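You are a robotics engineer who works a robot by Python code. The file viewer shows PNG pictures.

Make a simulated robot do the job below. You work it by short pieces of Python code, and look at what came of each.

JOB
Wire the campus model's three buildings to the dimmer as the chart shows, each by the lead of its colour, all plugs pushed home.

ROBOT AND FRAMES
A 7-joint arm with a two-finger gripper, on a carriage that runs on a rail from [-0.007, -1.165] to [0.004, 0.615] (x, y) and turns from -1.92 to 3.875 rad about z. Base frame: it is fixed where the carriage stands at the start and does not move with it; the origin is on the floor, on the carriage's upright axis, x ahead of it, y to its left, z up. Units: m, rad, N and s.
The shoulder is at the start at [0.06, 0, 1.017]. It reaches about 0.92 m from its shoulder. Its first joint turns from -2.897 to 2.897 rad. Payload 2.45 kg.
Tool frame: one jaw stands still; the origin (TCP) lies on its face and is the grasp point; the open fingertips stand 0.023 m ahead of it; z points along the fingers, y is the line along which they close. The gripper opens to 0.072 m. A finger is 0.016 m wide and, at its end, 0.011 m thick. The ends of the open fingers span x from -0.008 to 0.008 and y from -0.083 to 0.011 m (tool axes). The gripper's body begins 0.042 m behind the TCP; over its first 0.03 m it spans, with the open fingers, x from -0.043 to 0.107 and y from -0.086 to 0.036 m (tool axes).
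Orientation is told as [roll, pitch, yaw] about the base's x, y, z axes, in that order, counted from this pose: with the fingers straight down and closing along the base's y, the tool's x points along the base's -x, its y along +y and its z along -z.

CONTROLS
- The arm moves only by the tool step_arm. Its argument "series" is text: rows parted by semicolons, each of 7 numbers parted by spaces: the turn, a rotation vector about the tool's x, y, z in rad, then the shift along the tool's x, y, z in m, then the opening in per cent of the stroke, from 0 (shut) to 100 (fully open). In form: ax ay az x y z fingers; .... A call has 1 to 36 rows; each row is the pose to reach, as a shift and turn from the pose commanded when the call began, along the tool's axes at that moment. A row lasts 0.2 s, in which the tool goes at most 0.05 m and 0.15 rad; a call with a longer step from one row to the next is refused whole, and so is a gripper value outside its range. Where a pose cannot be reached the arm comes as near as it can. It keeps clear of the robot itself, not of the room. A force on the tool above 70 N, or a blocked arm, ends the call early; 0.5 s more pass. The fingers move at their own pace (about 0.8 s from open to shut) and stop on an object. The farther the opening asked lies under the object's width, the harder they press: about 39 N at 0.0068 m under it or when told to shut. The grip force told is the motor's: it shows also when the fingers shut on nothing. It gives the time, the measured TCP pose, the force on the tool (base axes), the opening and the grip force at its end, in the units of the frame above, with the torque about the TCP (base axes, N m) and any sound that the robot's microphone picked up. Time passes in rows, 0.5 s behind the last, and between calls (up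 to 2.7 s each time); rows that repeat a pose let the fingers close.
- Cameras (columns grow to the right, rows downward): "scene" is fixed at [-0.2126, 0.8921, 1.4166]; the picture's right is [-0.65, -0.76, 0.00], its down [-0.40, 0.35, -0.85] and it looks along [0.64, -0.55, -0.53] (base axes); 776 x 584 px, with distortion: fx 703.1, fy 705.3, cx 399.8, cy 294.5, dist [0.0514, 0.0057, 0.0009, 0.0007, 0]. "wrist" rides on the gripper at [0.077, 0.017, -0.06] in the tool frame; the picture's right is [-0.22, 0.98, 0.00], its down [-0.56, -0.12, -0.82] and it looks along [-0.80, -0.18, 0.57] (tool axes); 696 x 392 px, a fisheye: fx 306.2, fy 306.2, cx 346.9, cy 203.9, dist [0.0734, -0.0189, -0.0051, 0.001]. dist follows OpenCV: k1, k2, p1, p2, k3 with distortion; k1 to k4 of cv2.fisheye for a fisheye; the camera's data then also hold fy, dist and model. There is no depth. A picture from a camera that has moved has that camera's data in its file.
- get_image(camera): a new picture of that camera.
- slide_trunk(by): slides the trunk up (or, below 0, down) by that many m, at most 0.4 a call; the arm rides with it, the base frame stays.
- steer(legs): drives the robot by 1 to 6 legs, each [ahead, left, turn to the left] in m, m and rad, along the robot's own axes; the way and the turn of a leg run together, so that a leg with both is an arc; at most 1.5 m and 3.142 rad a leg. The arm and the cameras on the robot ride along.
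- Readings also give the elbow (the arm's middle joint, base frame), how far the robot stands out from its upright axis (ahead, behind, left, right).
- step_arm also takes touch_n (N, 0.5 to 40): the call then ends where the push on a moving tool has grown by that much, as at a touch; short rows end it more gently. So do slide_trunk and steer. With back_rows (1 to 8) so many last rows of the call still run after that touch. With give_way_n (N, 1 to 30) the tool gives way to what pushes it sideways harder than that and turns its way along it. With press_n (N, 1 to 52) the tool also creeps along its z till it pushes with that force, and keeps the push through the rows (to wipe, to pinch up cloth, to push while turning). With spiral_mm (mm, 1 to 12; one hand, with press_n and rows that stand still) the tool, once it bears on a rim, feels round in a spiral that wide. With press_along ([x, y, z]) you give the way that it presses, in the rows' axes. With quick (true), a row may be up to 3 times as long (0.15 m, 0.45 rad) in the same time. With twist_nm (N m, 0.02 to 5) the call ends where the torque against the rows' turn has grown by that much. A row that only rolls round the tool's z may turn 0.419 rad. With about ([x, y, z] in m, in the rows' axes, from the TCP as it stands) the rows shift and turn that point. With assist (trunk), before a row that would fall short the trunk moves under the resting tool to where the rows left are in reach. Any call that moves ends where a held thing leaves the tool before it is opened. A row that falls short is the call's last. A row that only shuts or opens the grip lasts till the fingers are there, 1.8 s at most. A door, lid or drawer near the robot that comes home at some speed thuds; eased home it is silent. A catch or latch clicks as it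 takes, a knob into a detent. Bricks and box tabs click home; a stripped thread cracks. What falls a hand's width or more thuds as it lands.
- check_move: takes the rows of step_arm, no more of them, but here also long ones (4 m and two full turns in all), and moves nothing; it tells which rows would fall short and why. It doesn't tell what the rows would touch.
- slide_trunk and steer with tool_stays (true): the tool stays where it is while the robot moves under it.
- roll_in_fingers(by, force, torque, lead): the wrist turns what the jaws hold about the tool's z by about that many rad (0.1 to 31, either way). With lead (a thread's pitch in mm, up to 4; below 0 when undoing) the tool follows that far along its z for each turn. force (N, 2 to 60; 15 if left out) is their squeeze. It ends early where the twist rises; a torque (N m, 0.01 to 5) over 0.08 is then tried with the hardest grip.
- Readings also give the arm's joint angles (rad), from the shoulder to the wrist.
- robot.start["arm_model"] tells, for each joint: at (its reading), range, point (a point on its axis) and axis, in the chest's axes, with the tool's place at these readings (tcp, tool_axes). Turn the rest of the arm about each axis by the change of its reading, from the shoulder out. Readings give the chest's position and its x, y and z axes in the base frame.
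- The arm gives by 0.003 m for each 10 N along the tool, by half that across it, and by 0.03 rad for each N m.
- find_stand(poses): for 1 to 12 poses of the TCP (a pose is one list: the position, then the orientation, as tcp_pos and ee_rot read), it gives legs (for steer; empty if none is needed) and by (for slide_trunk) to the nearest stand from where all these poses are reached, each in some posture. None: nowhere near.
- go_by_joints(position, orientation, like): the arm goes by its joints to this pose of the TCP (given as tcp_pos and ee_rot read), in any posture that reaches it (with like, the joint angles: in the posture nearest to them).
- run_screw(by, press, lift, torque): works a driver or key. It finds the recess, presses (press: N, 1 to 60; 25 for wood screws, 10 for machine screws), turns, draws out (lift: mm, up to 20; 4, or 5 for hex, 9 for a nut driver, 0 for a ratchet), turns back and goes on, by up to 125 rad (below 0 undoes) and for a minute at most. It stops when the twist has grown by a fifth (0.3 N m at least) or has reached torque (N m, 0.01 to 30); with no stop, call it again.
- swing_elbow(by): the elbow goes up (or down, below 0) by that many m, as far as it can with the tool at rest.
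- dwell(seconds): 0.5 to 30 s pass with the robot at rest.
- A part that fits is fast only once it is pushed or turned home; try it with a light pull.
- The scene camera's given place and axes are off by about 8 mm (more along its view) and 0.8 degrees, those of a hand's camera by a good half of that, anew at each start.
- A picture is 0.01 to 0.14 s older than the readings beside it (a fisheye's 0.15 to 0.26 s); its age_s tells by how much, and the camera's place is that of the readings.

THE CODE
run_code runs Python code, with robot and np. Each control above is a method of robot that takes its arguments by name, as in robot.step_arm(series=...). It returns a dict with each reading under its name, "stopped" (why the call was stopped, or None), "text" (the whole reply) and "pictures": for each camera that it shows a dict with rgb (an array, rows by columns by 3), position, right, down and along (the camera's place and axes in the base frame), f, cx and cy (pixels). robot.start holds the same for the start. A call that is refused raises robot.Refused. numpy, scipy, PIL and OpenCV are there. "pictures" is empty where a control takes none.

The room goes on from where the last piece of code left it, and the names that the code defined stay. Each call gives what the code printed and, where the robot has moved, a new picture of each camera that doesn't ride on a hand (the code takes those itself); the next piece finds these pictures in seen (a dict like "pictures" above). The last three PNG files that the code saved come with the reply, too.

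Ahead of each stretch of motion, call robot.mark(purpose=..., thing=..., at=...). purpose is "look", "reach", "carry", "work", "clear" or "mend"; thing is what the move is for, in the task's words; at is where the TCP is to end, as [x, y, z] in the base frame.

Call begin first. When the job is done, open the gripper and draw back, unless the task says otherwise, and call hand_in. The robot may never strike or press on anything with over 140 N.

Request:
begin()

```text
The code runs in /workdir/runs/start0.
t: 0.0
tcp_pos: [0.0307, 0.3904, 1.0359]
ee_rot: [0.0, 0.001, -0.001]
force: [-0.2, -0.9, 0.8]
torque: [-0.01, 0.02, -0.02]
gripper_width: 0.072
gripper_force: 0.1
joint angles: [-0.848, 0.337, 0.972, 2.084, -0.639, 1.045, 1.742]
elbow: [0.1379, 0.1355, 1.3939]
trunk travel left (down, up): [-0.5, 0.09]
robot x, y, heading: [0.0008, 0.0011, -0.004]
stands out: [0.219, 0.228, 0.826, 1.375]
chest position: [-0.0002, 0.0001, 1.0169]
chest axes: [[1.0, 0.0, 0.0], [0.0, 1.0, 0.0], [0.0, 0.0, 1.0]]
at 0 s; pictures: scene
```

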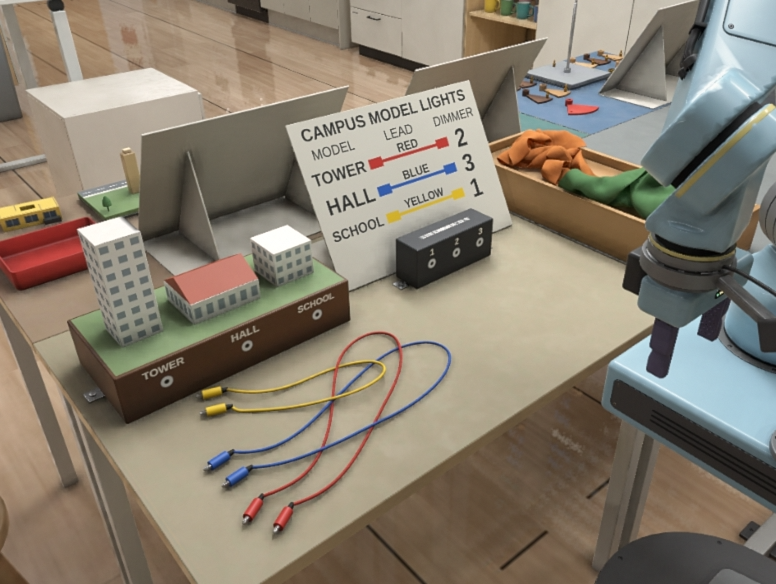

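```python
import json
from PIL import Image
s=robot.start
for k,v in s.items():
    if k!='pictures': print(k, v)
for c,p in s['pictures'].items():
    print(c,{k:(v if k!='rgb' else v.shape) for k,v in p.items()})
w=robot.get_image(camera='wrist')
print(w['text'])
for c,p in w['pictures'].items():
    print(c,{k:(v if k!='rgb' else v.shape) for k,v in p.items()})
im=Image.fromarray(s['pictures']['scene']['rgb'])
im.crop((50,200,530,560)).resize((1440,1080),Image.LANCZOS).save('a.png')
Image.fromarray(w['pictures']['wrist']['rgb']).resize((1392,784),Image.LANCZOS).save('w.png')
```

```text
stopped None
text t: 0.0
tcp_pos: [0.0307, 0.3904, 1.0359]
ee_rot: [0.0, 0.001, -0.001]
force: [-0.2, -0.9, 0.8]
torque: [-0.01, 0.02, -0.02]
gripper_width: 0.072
gripper_force: 0.1
joint angles: [-0.848, 0.337, 0.972, 2.084, -0.639, 1.045, 1.742]
elbow: [0.1379, 0.1355, 1.3939]
trunk travel left (down, up): [-0.5, 0.09]
robot x, y, heading: [0.0008, 0.0011, -0.004]
stands out: [0.219, 0.228, 0.826, 1.375]
chest position: [-0.0002, 0.0001, 1.0169]
chest axes: [[1.0, 0.0, 0.0], [0.0, 1.0, 0.0], [0.0, 0.0, 1.0]]
t 0.0
tcp_pos [0.0307, 0.3904, 1.0359]
ee_rot [0.0, 0.001, -0.001]
force [-0.2, -0.9, 0.8]
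torque [-0.01, 0.02, -0.02]
gripper_width 0.072
gripper_force 0.1
joint angles [-0.848, 0.337, 0.972, 2.084, -0.639, 1.045, 1.742]
elbow [0.1379, 0.1355, 1.3939]
trunk travel left (down, up) [-0.5, 0.09]
robot x, y, heading [0.0008, 0.0011, -0.004]
stands out [0.219, 0.228, 0.826, 1.375]
chest position [-0.0002, 0.0001, 1.0169]
chest axes [[1.0, 0.0, 0.0], [0.0, 1.0, 0.0], [0.0, 0.0, 1.0]]
arm_model {'at': [-0.84788, 0.33737, 0.97145, 2.08392, -0.63879, 1.04632, 1.74097], 'range': [[-2.86234, 2.86234], [-1.46608, 2.05949], [-2.56563, 2.56563], [0.03491, 2.56563], [-2.86234, 2.86234], [-2.86234, 2.86234], [-3.00197, 3.00197]], 'point': [[0.06, 0.0, -0.1684], [0.06, 0.0, 0.0], [0.0867, 0.0302, 0.1149], [0.1387, 0.137, 0.3758], [0.1057, 0.2358, 0.3389], [0.0307, 0.3905, 0.2009], [0.0307, 0.3905, 0.1309]], 'axis': [[0.0, 0.0, -1.0], [-0.7498, 0.6616, 0.0], [0.2191, 0.2483, 0.9436], [-0.9385, -0.211, 0.2734], [-0.3401, 0.7018, -0.6259], [-0.8534, -0.1469, -0.5001], [0.0, -0.0003, -1.0]], 'slides': [False, False, False, False, False, False, False], 'tcp': [0.0307, 0.3904, 0.0193], 'tool_axes': [[-1.0, -0.0001, 0.0], [-0.0001, 1.0, -0.0003], [0.0, -0.0003, -1.0]]}
scene {'position': array([-0.2126,  0.8921,  1.4166]), 'right': array([-0.6529, -0.7575,  0.    ]), 'down': array([-0.4025,  0.3469, -0.8471]), 'along': array([ 0.6417, -0.5531, -0.5314]), 'f': 703.1, 'cx': 399.8, 'cy': 294.5, 'fy': 705.3, 'dist': array([0.0514, 0.0057, 0.0009, 0.0007, 0.    ]), 'model': 'radial', 'age_s': 0.07, 'rgb': (584, 776, 3)}
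wrist {'position': array([-0.0477,  0.4087,  1.0978]), 'right': array([0.2169, 0.9762, 0.0012]), 'down': array([ 0.5598, -0.1254,  0.819 ]), 'along': array([ 0.7996, -0.1771, -0.5737]), 'f': 306.2, 'cx': 346.9, 'cy': 203.9, 'fy': 306.2, 'dist': array([ 0.0734, -0.0189, -0.0051,  0.001 ]), 'model': 'fisheye', 'age_s': 0.177, 'rgb': (392, 696, 3)}
taken
wrist {'position': array([-0.0477,  0.4087,  1.0978]), 'right': array([0.2169, 0.9762, 0.0012]), 'down': array([ 0.5598, -0.1254,  0.819 ]), 'along': array([ 0.7996, -0.1771, -0.5737]), 'f': 306.2, 'cx': 346.9, 'cy': 203.9, 'fy': 306.2, 'dist': array([ 0.0734, -0.0189, -0.0051,  0.001 ]), 'model': 'fisheye', 'age_s': 0.177, 'rgb': (392, 696, 3)}
at 0 s; pictures: a.png, w.png
```

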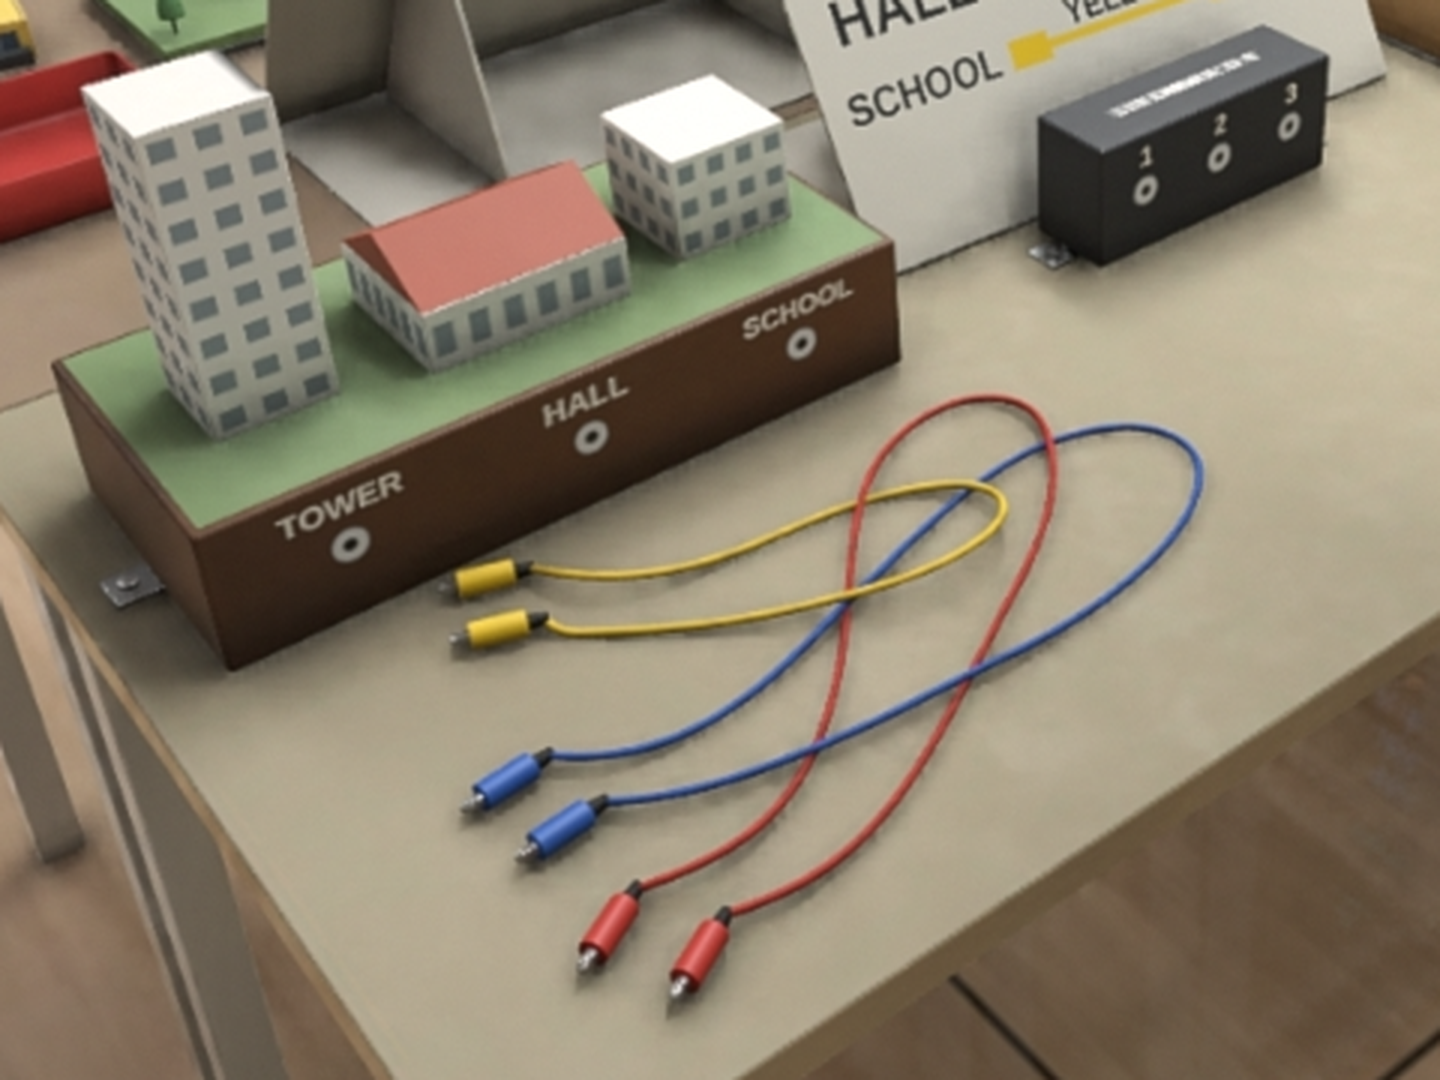

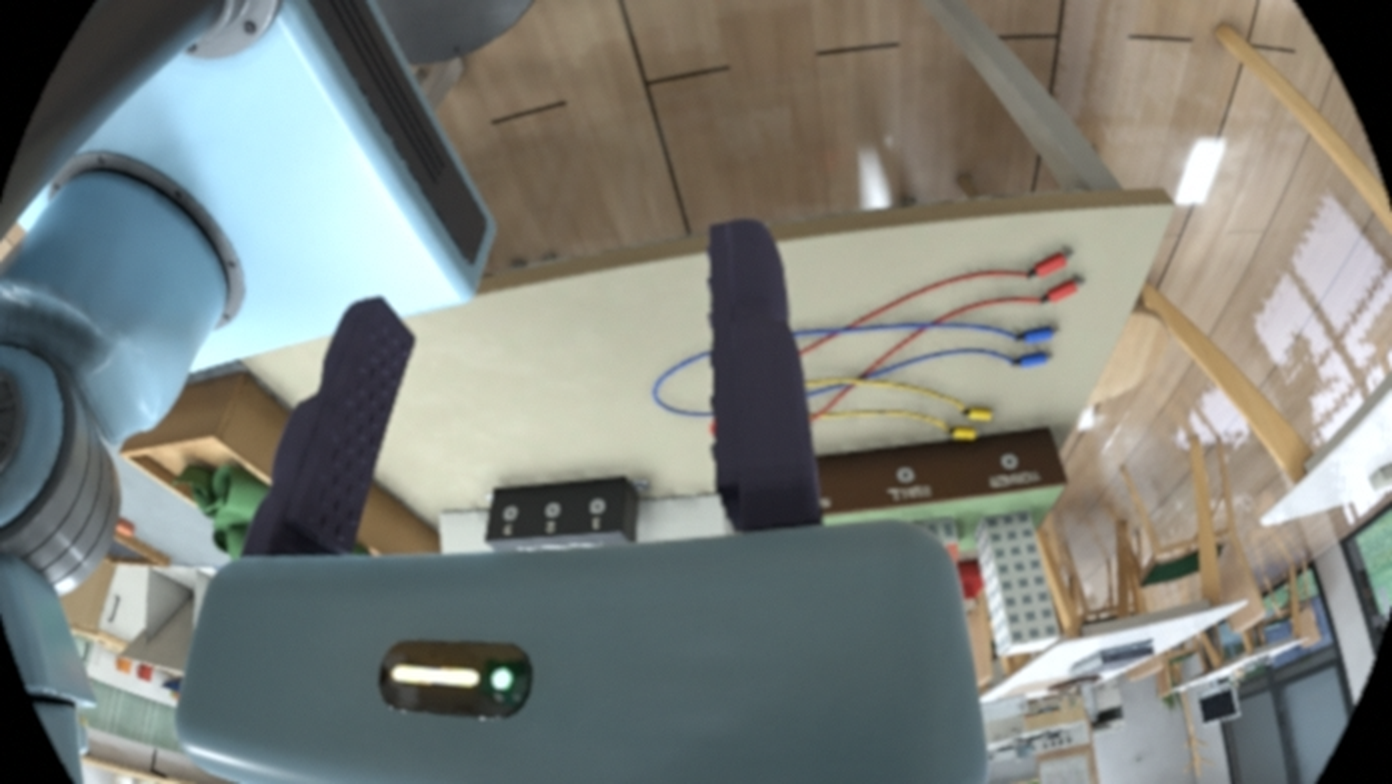

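```python
import cv2
from scipy.spatial.transform import Rotation as Rot
from PIL import ImageDraw
np.set_printoptions(precision=4,suppress=True)
def Kof(p): return np.array([[p['f'],0,p['cx']],[0,p['fy'],p['cy']],[0,0,1.]])
def Rc(p):
    M=np.array([p['right'],p['down'],p['along']]).T
    u,_,vt=np.linalg.svd(M); return u@vt
def ray(p,uv):
    pts=np.array(uv,float).reshape(-1,1,2)
    if p['model']=='fisheye': n=cv2.fisheye.undistortPoints(pts,Kof(p),np.array(p['dist']).reshape(4,1))
    else: n=cv2.undistortPoints(pts,Kof(p),np.array(p['dist']))
    n=n.reshape(-1,2); d=np.c_[n,np.ones(len(n))]@Rc(p).T
    d/=np.linalg.norm(d,axis=1)[:,None]
    return d[0] if np.ndim(uv)==1 else d
def proj(p,X):
    Xc=(np.atleast_2d(X)-p['position'])@Rc(p)
    if p['model']=='fisheye':
        r=np.hypot(Xc[:,0],Xc[:,1]); th=np.arctan2(r,Xc[:,2]); k=p['dist']
        td=th*(1+k[0]*th**2+k[1]*th**4+k[2]*th**6+k[3]*th**8)
        uv=np.c_[p['f']*td*Xc[:,0]/r+p['cx'],p['fy']*td*Xc[:,1]/r+p['cy']]
    else:
        uv=cv2.projectPoints(Xc.reshape(-1,1,3),np.zeros(3),np.zeros(3),Kof(p),np.array(p['dist']))[0].reshape(-1,2)
    return uv[0] if np.ndim(X)==1 else uv
def tri(obs):
    A=np.zeros((3,3));b=np.zeros(3)
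    for p,uv in obs:
        d=ray(p,uv);M=np.eye(3)-np.outer(d,d);A+=M;b+=M@p['position']
    X=np.linalg.solve(A,b)
    return X,[np.round(proj(p,X)-np.array(uv),1) for p,uv in obs]
def onz(p,uv,z):
    d=ray(p,uv);return p['position']+d*(z-p['position'][2])/d[2]
def crop(p,box,sc,name,grid=10):
    im=Image.fromarray(p['rgb']).crop(box); im=im.resize((im.width*sc,im.height*sc),Image.BICUBIC)
    d=ImageDraw.Draw(im)
    if grid:
        for x in range(-(-box[0]//grid)*grid,box[2],grid):
            X=(x-box[0]+.5)*sc; d.line([X,0,X,7],fill=(255,0,255)); d.text((X+2,6),str(x),fill=(255,0,255))
        for y in range(-(-box[1]//grid)*grid,box[3],grid):
            Y=(y-box[1]+.5)*sc; d.line([0,Y,7,Y],fill=(255,0,255)); d.text((8,Y-4),str(y),fill=(255,0,255))
    if name: im.save(name)
    return im
S0=s['pictures']['scene'];W0=w['pictures']['wrist']
crop(S0,(280,70,520,300),5,'a.png',20)
crop(W0,(400,100,560,260),8,'b.png')
crop(S0,(140,360,320,550),7,'c.png')
```

```text
at 0 s; pictures: a.png, b.png, c.png
```

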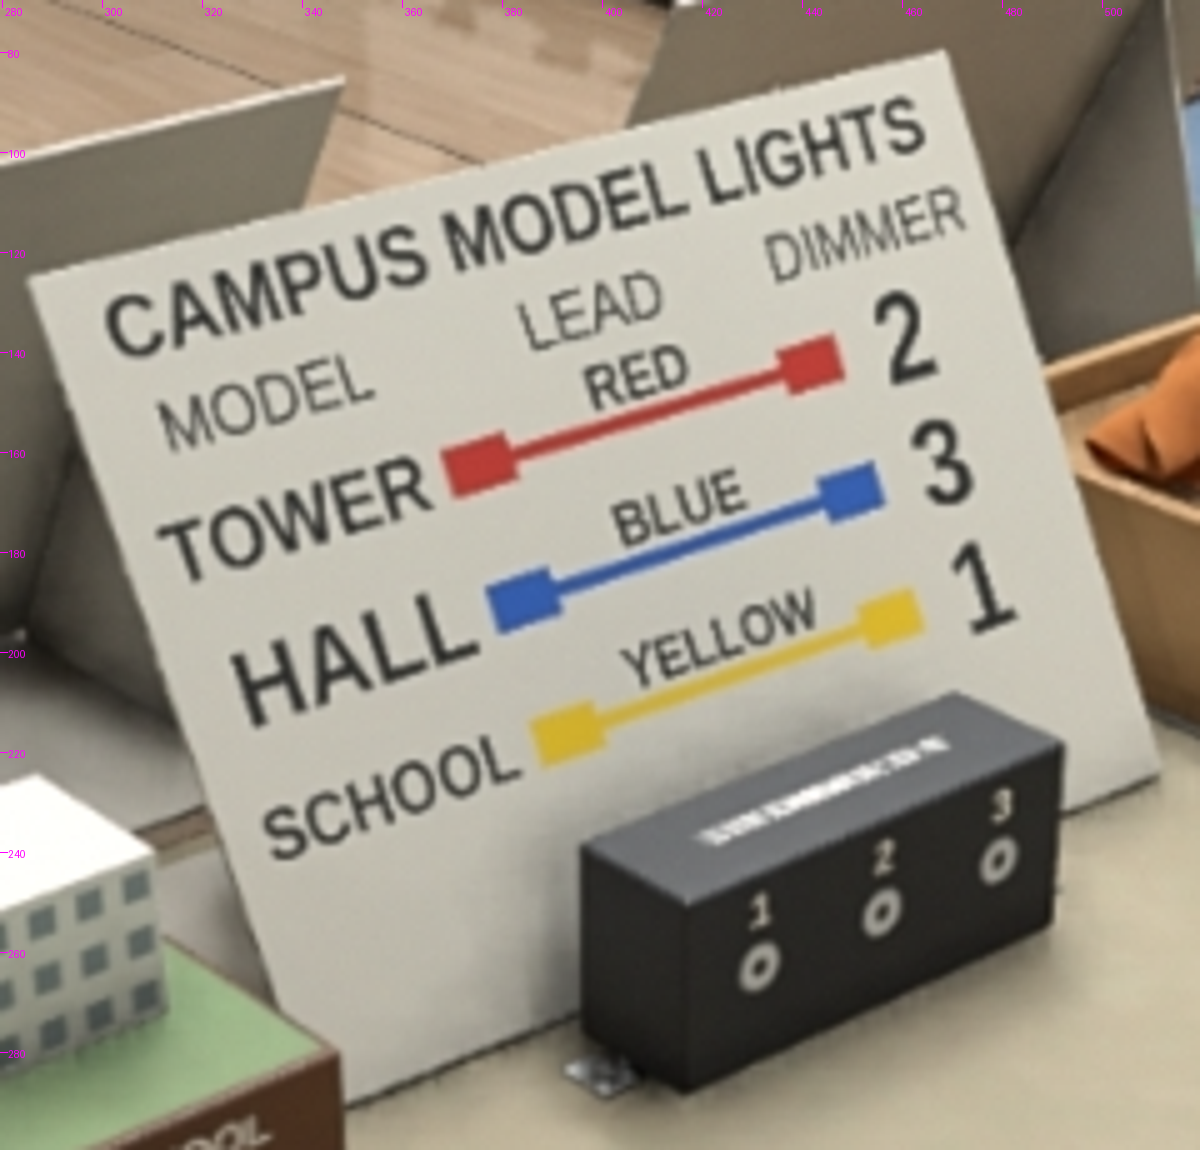

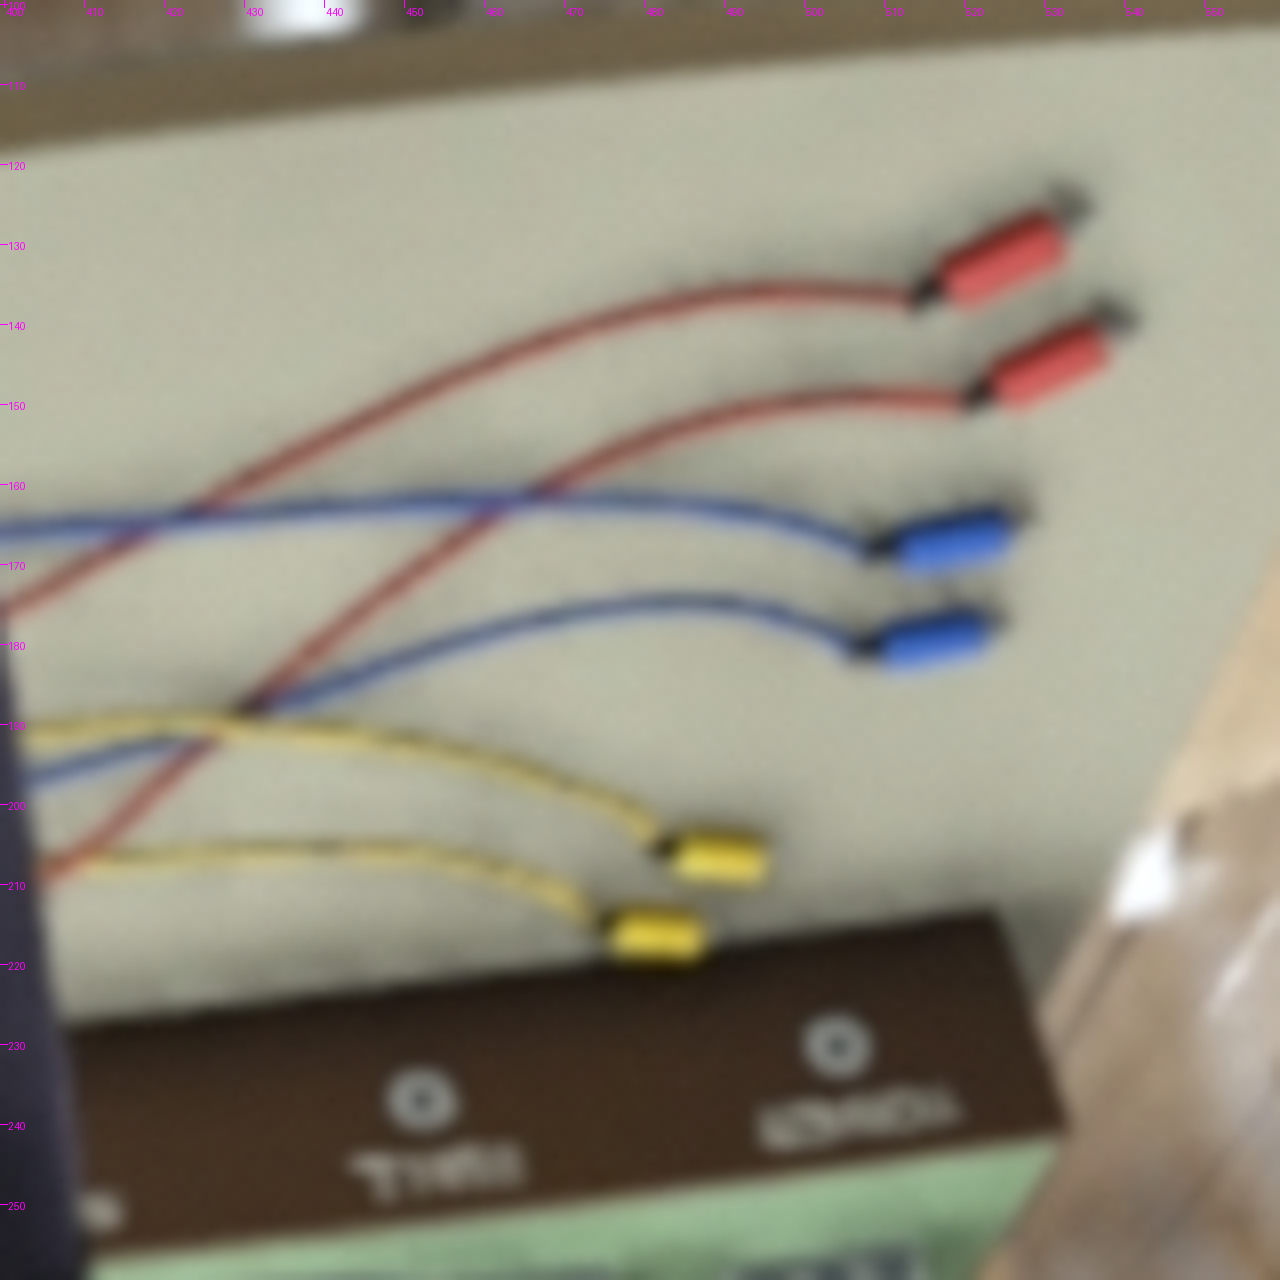

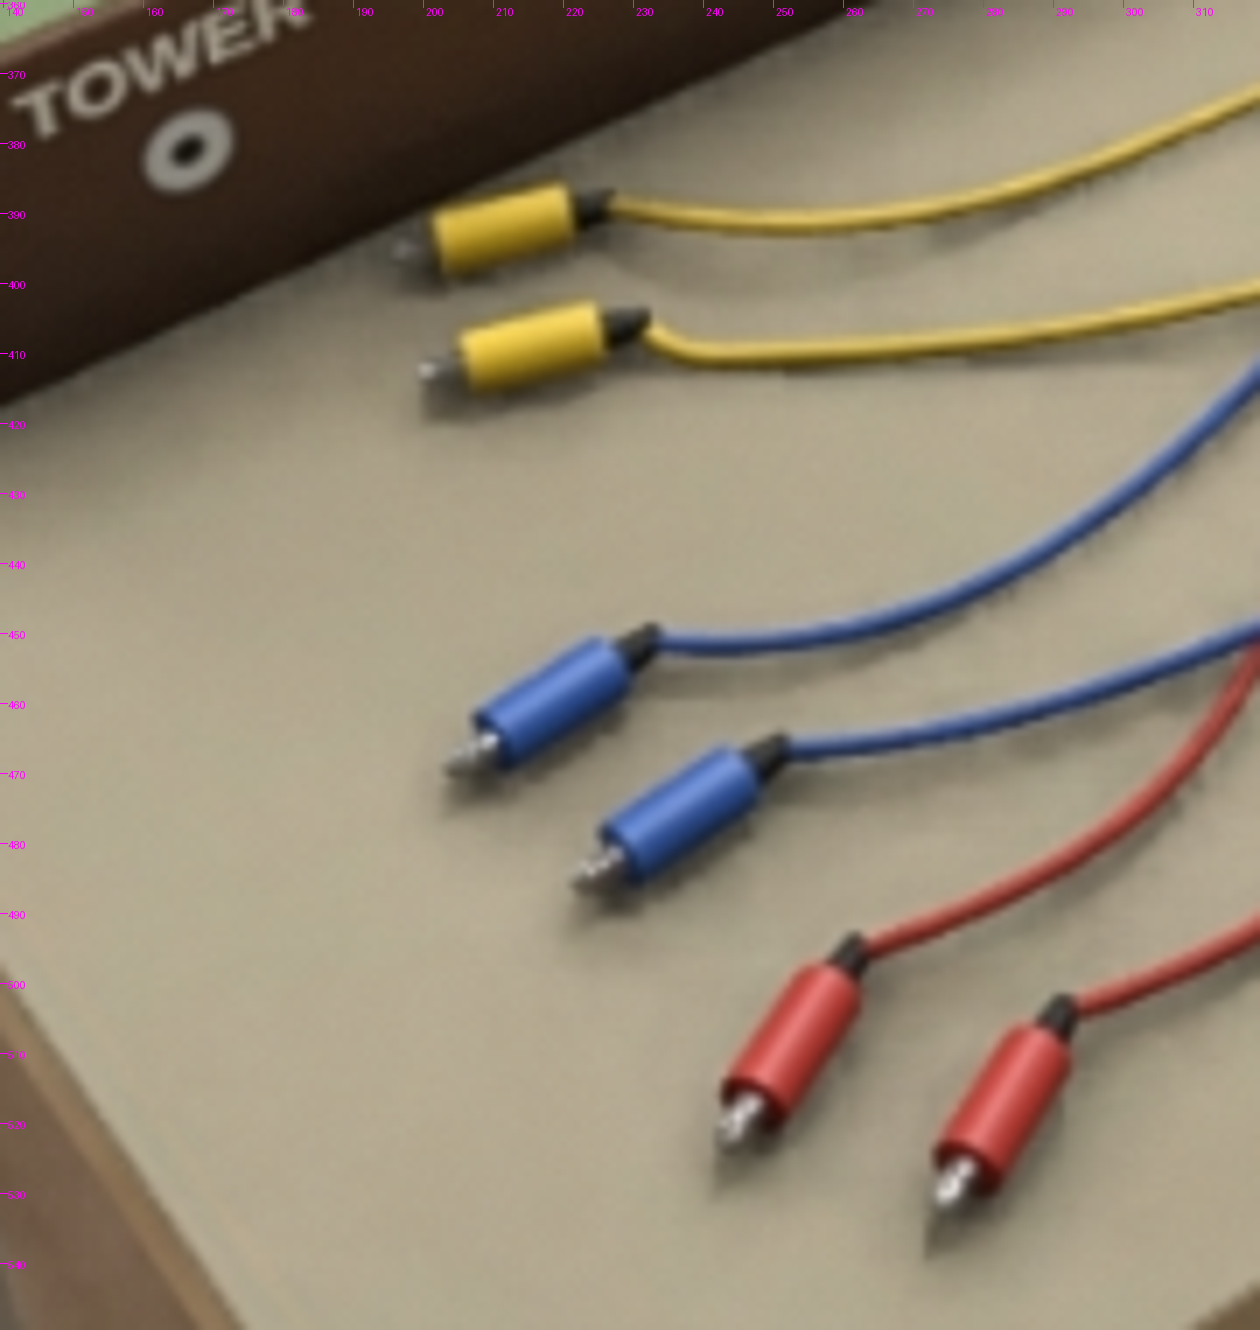

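```python
def cp(box,sc,x,y): return (box[0]+x/sc-.5, box[1]+y/sc-.5)
bS=(140,360);bW=(400,100);bA=(280,70)
pts={
'tower':(cp(bS,7,188,151),cp(bW,8,837,1046)),
'hall':((246.5,345.2),cp(bW,8,422,1100)),
'd1':(cp(bA,5,759,967),(298.2,253)),
'd2':(cp(bA,5,882,912),(275.8,254.5)),
'd3':(cp(bA,5,998,860),(255,256)),
'Y1':(cp(bS,7,503,229),cp(bW,8,657,936)),
'Y2':(cp(bS,7,533,347),cp(bW,8,720,857)),
'B1':(cp(bS,7,553,703),cp(bW,8,935,640)),
'B2':(cp(bS,7,680,813),cp(bW,8,955,538)),
'R1':(cp(bS,7,792,1043),cp(bW,8,1048,365)),
'R2':(cp(bS,7,1003,1106),cp(bW,8,1003,260)),
'mcorner':((126.8,422),cp(bW,8,997,907)),
'mcorner_top':((116.5,378.5),cp(bW,8,1068,1135)),
}
for k,(a,b) in pts.items():
    print(k,*tri([(S0,a),(W0,b)]))
crop(W0,(230,220,340,290),10,'b.png')
crop(S0,(220,260,370,370),8,'a.png')
crop(S0,(290,320,470,470),7,'c.png')
```

```text
tower [0.5871 0.635  0.7803] [array([0.3, 4.9]), array([-0.6,  2.9])]
hall [0.5822 0.5103 0.7835] [array([0.2, 5.5]), array([-0.8,  3.5])]
d1 [0.5656 0.1505 0.7943] [array([-1.1,  7. ]), array([-2. ,  4.9])]
d2 [0.5642 0.0922 0.7948] [array([-1.5,  7.4]), array([-2.3,  5.1])]
d3 [0.5622 0.0354 0.7961] [array([-1.9,  7.8]), array([-2.6,  5.3])]
Y1 [0.5612 0.5842 0.75  ] [array([0.4, 4. ]), array([-0.5,  2.5])]
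Y2 [0.5246 0.5968 0.7496] [array([0.5, 4.2]), array([-0.5,  2.6])]
B1 [0.4373 0.6394 0.7486] [array([0.6, 3.3]), array([-0.3,  2.1])]
B2 [0.3977 0.6353 0.7491] [array([0.7, 3.3]), array([-0.2,  2.2])]
R1 [0.3418 0.6457 0.7478] [array([0.7, 2.3]), array([-0.1,  1.6])]
R2 [0.3061 0.6262 0.7495] [array([0.6, 1.9]), array([-0.1,  1.4])]
mcorner [0.5892 0.6983 0.741 ] [array([0.5, 5. ]), array([-0.5,  2.8])]
mcorner_top [0.5897 0.6968 0.817 ] [array([0.2, 4.7]), array([-0.6,  2.7])]
at 0 s; pictures: b.png, a.png, c.png
```

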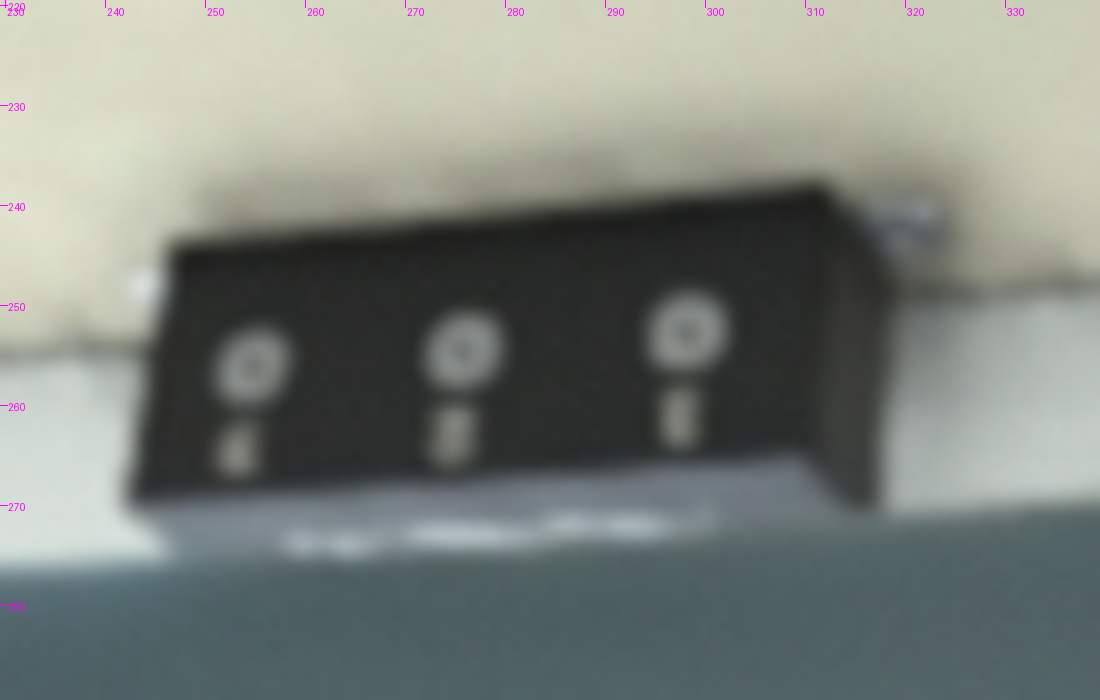

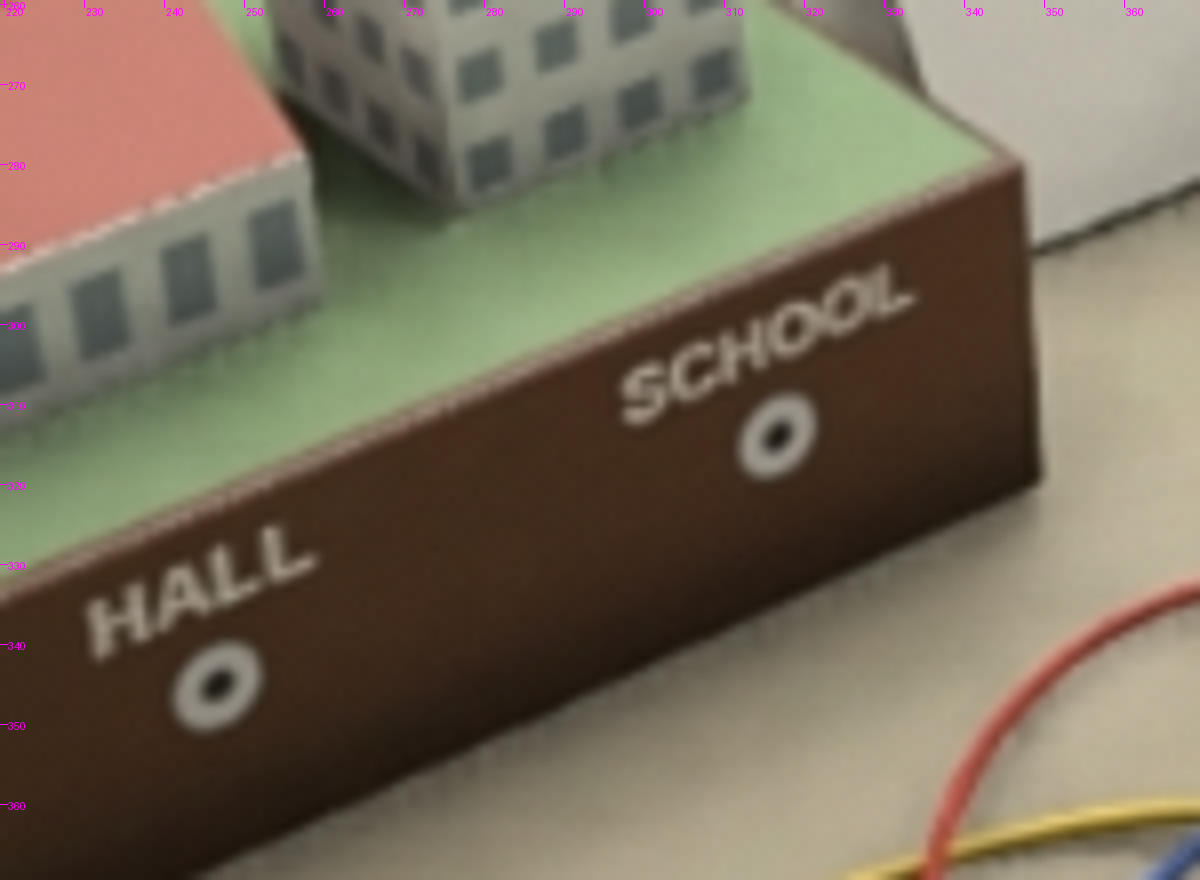

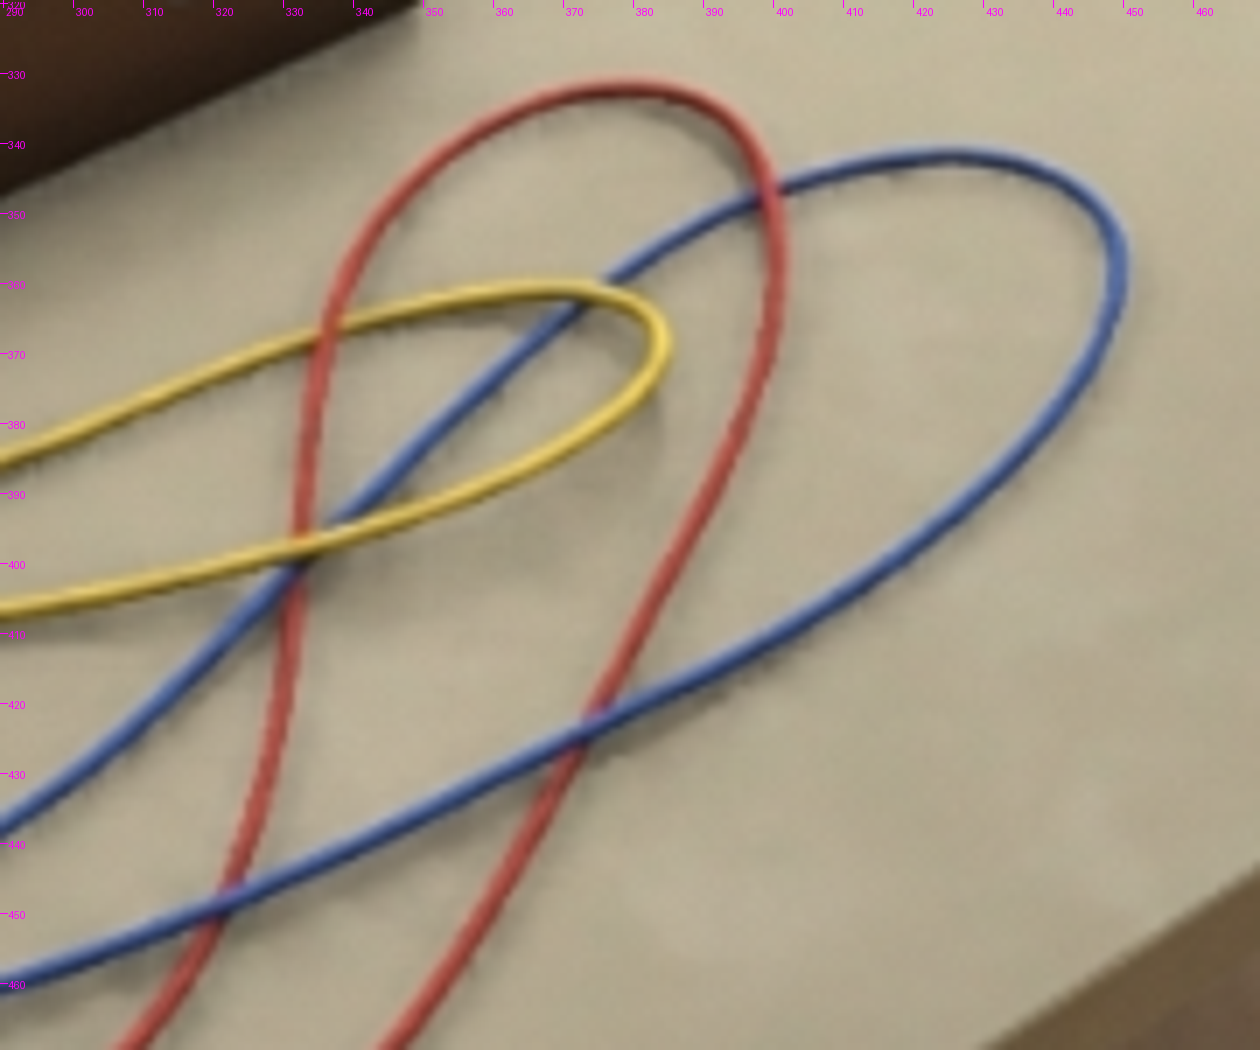

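```python
from scipy.optimize import least_squares
pts['d1']=(cp(bA,5,759,967),cp((230,220),10,687,333))
pts['d2']=(cp(bA,5,882,912),cp((230,220),10,463,351))
pts['d3']=(cp(bA,5,998,860),cp((230,220),10,253,366))
pts['hall']=(cp((220,260),8,217,686),cp(bW,8,422,1100))
pts['dcorner']=(cp(bA,5,688,1094),cp((230,220),10,825,180))
pts['dcorner_top']=(cp(bA,5,688,905),cp((230,220),10,803,457))
pts['dcorner2']=(cp(bA,5,1053,922),cp((230,220),10,172,243))
pts['dcorner2_top']=(cp(bA,5,1064,742),cp((230,220),10,128,502))
def adj(p,v):
    q=dict(p);R=Rot.from_rotvec(v[3:6]).as_matrix()@Rc(p)
    q['position']=p['position']+v[:3];q['right'],q['down'],q['along']=R.T;return q
names=list(pts)
X0=np.array([tri([(S0,a),(W0,b)])[0] for a,b in pts.values()])
def res(v):
    S=adj(S0,v[:6]);W=adj(W0,v[6:12]);X=v[14:].reshape(-1,3);zt=v[12];rr=v[13]
    r=[(proj(S,X)-np.array([a for a,b in pts.values()])).ravel()/.5,(proj(W,X)-np.array([b for a,b in pts.values()])).ravel()/.5]
    r+=[v[:3]/.006,v[3:6]/.009,v[6:9]/.003,v[9:12]/.006]
    D=dict(zip(names,X))
    r.append([(D[k][2]-zt-.0065)/.0007 for k in ['Y1','Y2','B1','B2','R1','R2']])
    r.append([(D[k][2]-zt)/.001 for k in ['mcorner','dcorner','dcorner2']])
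    r.append([(D['tower'][2]-D['hall'][2])/.0003,(D['d1'][2]-D['d3'][2])/.0003,(D['d1'][2]-D['d2'][2])/.0003,rr])
    for k in ['mcorner','dcorner','dcorner2']: r.append((D[k][:2]-D[k+'_top'][:2])/.0005)
    return np.concatenate([np.ravel(x) for x in r])
o=least_squares(res,np.r_[np.zeros(12),.742,0,X0.ravel()])
print(o.cost,o.x[:14]);P=dict(zip(names,o.x[14:].reshape(-1,3)))
for k in P:print(k,P[k])
S=adj(S0,o.x[:6]);W=adj(W0,o.x[6:12]);ZT=o.x[12];Sv=o.x[:6].copy()
def topview(p,z,xr=(0.2,0.75),yr=(-0.05,0.8),res=.0006,name='top.png'):
    xs=np.arange(xr[1],xr[0],-res);ys=np.arange(yr[1],yr[0],-res)
    Y,X=np.meshgrid(ys,xs);uv=proj(p,np.c_[X.ravel(),Y.ravel(),np.full(X.size,z)]).astype('f4').reshape(*X.shape,2)
    im=Image.fromarray(cv2.remap(p['rgb'],uv[...,0],uv[...,1],cv2.INTER_CUBIC));d=ImageDraw.Draw(im)
    st=.05 if res>.0003 else .01
    for x in np.arange(np.ceil(xr[0]/st)*st,xr[1],st):
        for y in np.arange(np.ceil(yr[0]/st)*st,yr[1],st):
            u,v=(yr[1]-y)/res,(xr[1]-x)/res;d.ellipse([u-1,v-1,u+1,v+1],fill=(255,0,255))
        d.text((0,(xr[1]-x)/res-5),'%.2f'%x,fill=(255,0,255))
    for y in np.arange(np.ceil(yr[0]/st)*st,yr[1],st): d.text(((yr[1]-y)/res-10,0),'%.2f'%y,fill=(255,0,255))
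    im.save(name);return im
topview(S,ZT+.003)
crop(S0,(60,200,240,440),5,'a.png',20)
```

```text
10.62906267984813 [ 0.0063  0.0044 -0.0039  0.0103  0.0037  0.01   -0.0016 -0.0011  0.001
 -0.0089 -0.0044 -0.0007  0.7187 -0.    ]
tower [0.6185 0.6453 0.7593]
hall [0.6187 0.5149 0.7594]
d1 [0.6201 0.127  0.7592]
d2 [0.6204 0.0634 0.7592]
d3 [0.6206 0.0003 0.7592]
Y1 [0.5945 0.5925 0.7252]
Y2 [0.5562 0.6055 0.7252]
B1 [0.4637 0.6498 0.7252]
B2 [0.4231 0.6454 0.7253]
R1 [0.3636 0.6563 0.7251]
R2 [0.3276 0.636  0.7254]
mcorner [0.6198 0.7101 0.719 ]
mcorner_top [0.6196 0.7096 0.798 ]
dcorner [0.6197 0.162  0.7185]
dcorner_top [0.6198 0.162  0.7977]
dcorner2 [ 0.6209 -0.0335  0.7188]
dcorner2_top [ 0.621  -0.0334  0.7983]
at 0 s; pictures: top.png, a.png
```

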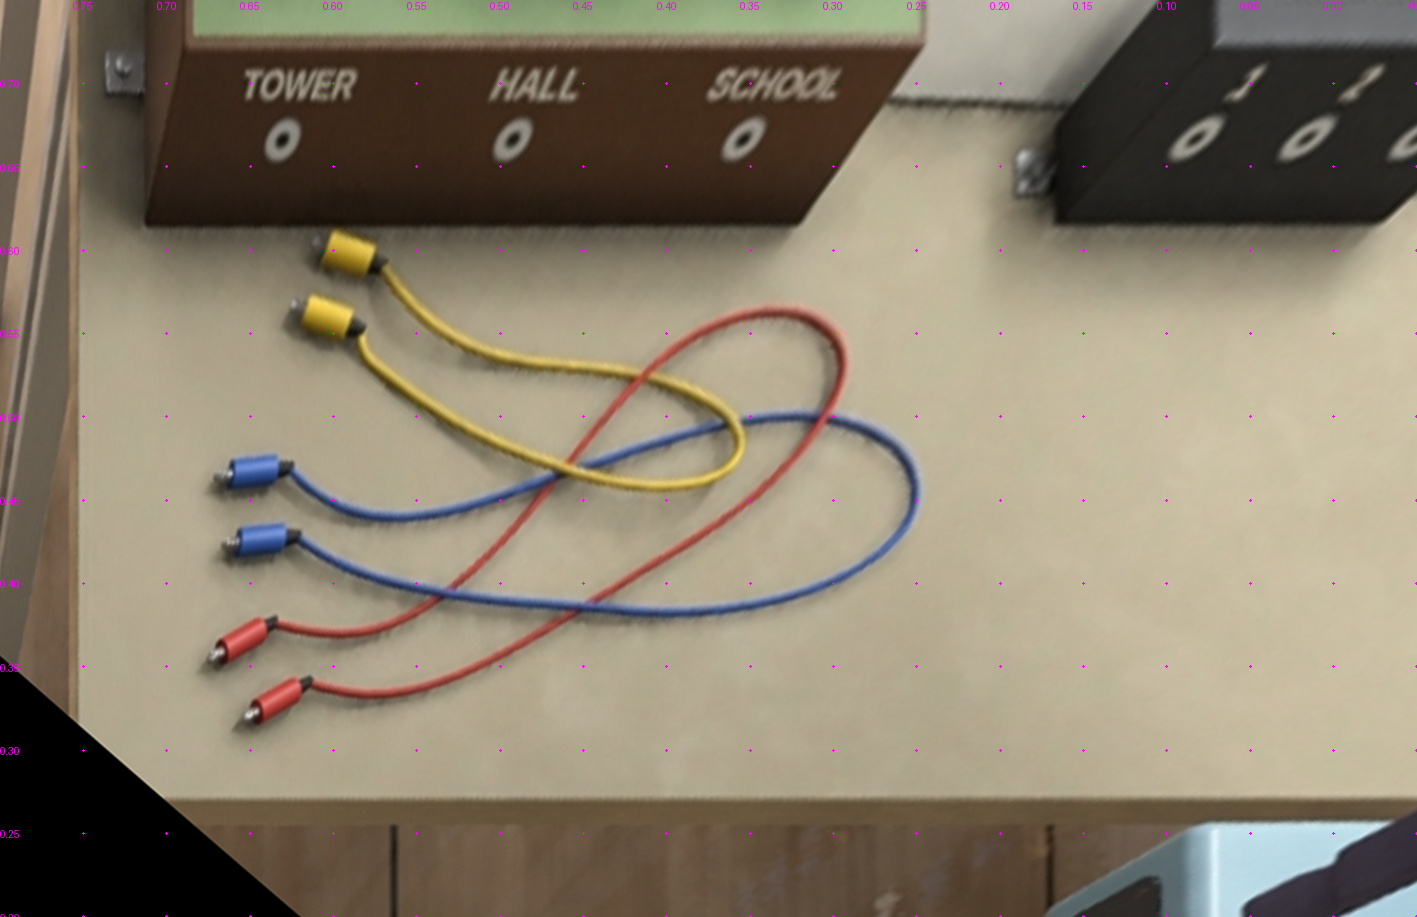

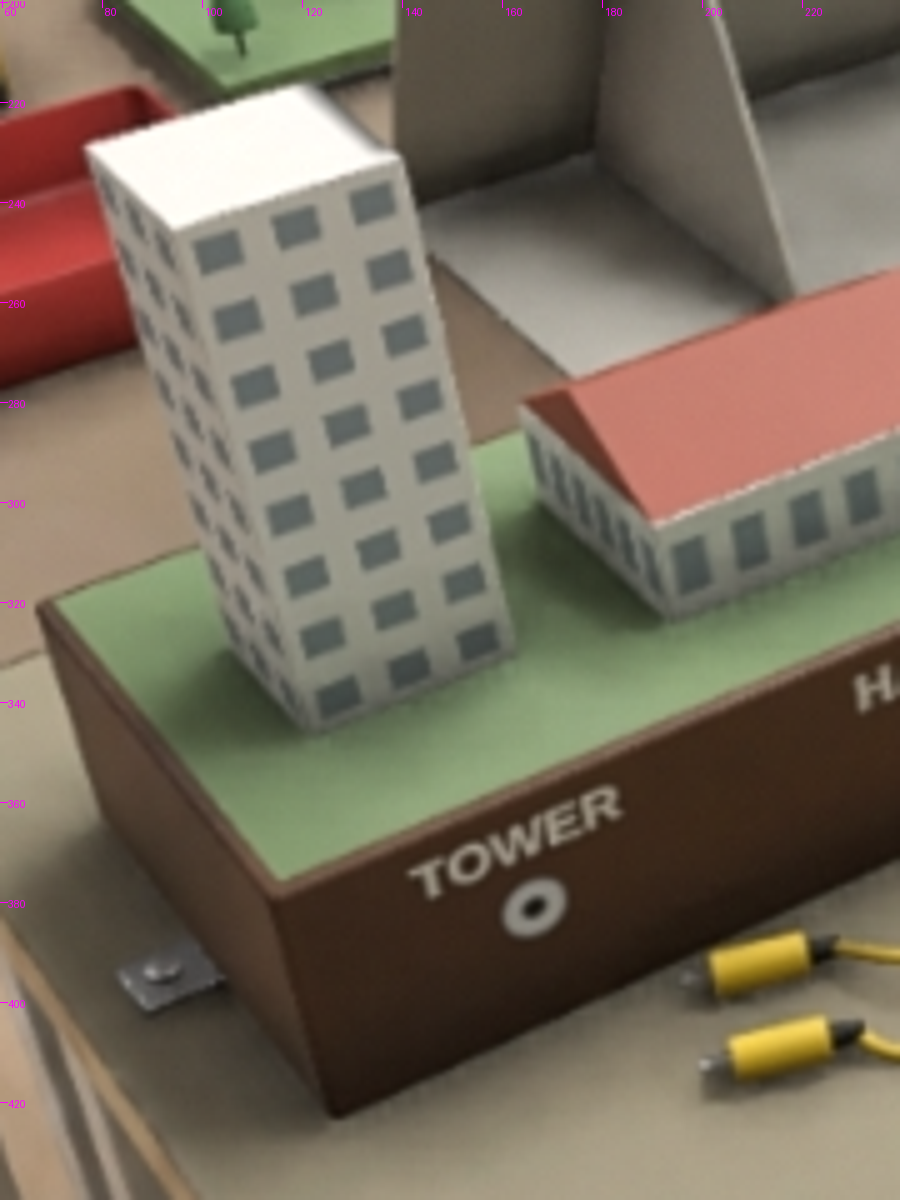

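```python
def onx(p,uv,x):
    d=ray(p,uv);return p['position']+d*(x-p['position'][0])/d[0]
b=(60,200)
for n,q in dict(t1=(312,733),t2=(515,655),h1=(670,620)).items(): print(n,onz(S,cp(b,5,*q),ZT+.08))
xt=onz(S,cp(b,5,312,733),ZT+.08)[0]
print('tower top',onx(S,cp(b,5,175,232),xt))
print('school',onz(S,cp((220,260),8,455,215),ZT+.08),onz(S,cp((220,260),8,748,97),ZT+.08))
print('school sock',onx(S,cp((220,260),8,777,436),.619))
E={'Y1':((392,250),(438,243),(570,212),(612,203)),'Y2':((420,376),(465,363),(602,331),(650,320)),'B1':((445,772),(492,740),(615,665),(658,632)),'B2':((572,886),(620,854),(742,773),(788,742)),'R1':((722,1143),(752,1100),(835,985),(860,942)),'R2':((932,1210),(966,1163),(1043,1045),(1068,1003))}
for k,v in E.items():
    q=[onz(S,cp(bS,7,*a),ZT+.0065) for a in v]
    d=q[0]-q[3];print(k,(q[1]+q[2])/2,'yaw',np.degrees(np.arctan2(d[1],d[0])).round(1),[round(np.linalg.norm(q[i]-q[i+1]),4) for i in range(3)])
crop(S0,(600,200,776,400),6,'a.png',20)
im=crop(W0,(100,90,440,300),4,None,20);d=ImageDraw.Draw(im)
def RT(rpy): return Rot.from_euler('xyz',rpy).as_matrix()@np.diag([-1.,1,-1])
R0=RT(s['ee_rot']);p0=np.array(s['tcp_pos'])
print(R0.T@(W0['position']-p0),R0.T@Rc(W0))
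for (y0,y1) in [(0,.011),(-.072,-.083)]:
  for z in [.023,0,-.042]:
    c=np.array([[.008,y0,z],[.008,y1,z],[-.008,y1,z],[-.008,y0,z],[.008,y0,z]])
    uv=(proj(W0,p0+c@R0.T)+.5-[100,90])*4
    d.line([tuple(x) for x in uv],fill=(255,255,0))
im.save('b.png')
```

```text
t1 [0.6852 0.6749 0.7987]
t2 [0.6837 0.6141 0.7987]
h1 [0.6704 0.5709 0.7987]
tower top [0.6852 0.6749 0.9633]
school [0.6798 0.419  0.7987] [0.6798 0.3464 0.7987]
school sock [0.619  0.3839 0.7596]
Y1 [0.5939 0.5925 0.7252] yaw 68.5 [np.float64(0.0094), np.float64(0.0275), np.float64(0.0088)]
Y2 [0.5559 0.6056 0.7252] yaw 70.5 [np.float64(0.0091), np.float64(0.0276), np.float64(0.0098)]
B1 [0.4636 0.6496 0.7252] yaw 97.2 [np.float64(0.0104), np.float64(0.0267), np.float64(0.0107)]
B2 [0.4232 0.645  0.7252] yaw 96.1 [np.float64(0.0103), np.float64(0.0268), np.float64(0.0104)]
R1 [0.3634 0.6561 0.7252] yaw 119.4 [np.float64(0.0096), np.float64(0.0268), np.float64(0.0101)]
R2 [0.3279 0.6353 0.7252] yaw 118.3 [np.float64(0.0105), np.float64(0.0267), np.float64(0.0097)]
[ 0.0785  0.0182 -0.0618] [[-0.216  -0.5592 -0.8004]
 [ 0.9764 -0.1248 -0.1762]
 [-0.0014 -0.8196  0.5729]]
at 0 s; pictures: a.png, b.png
```

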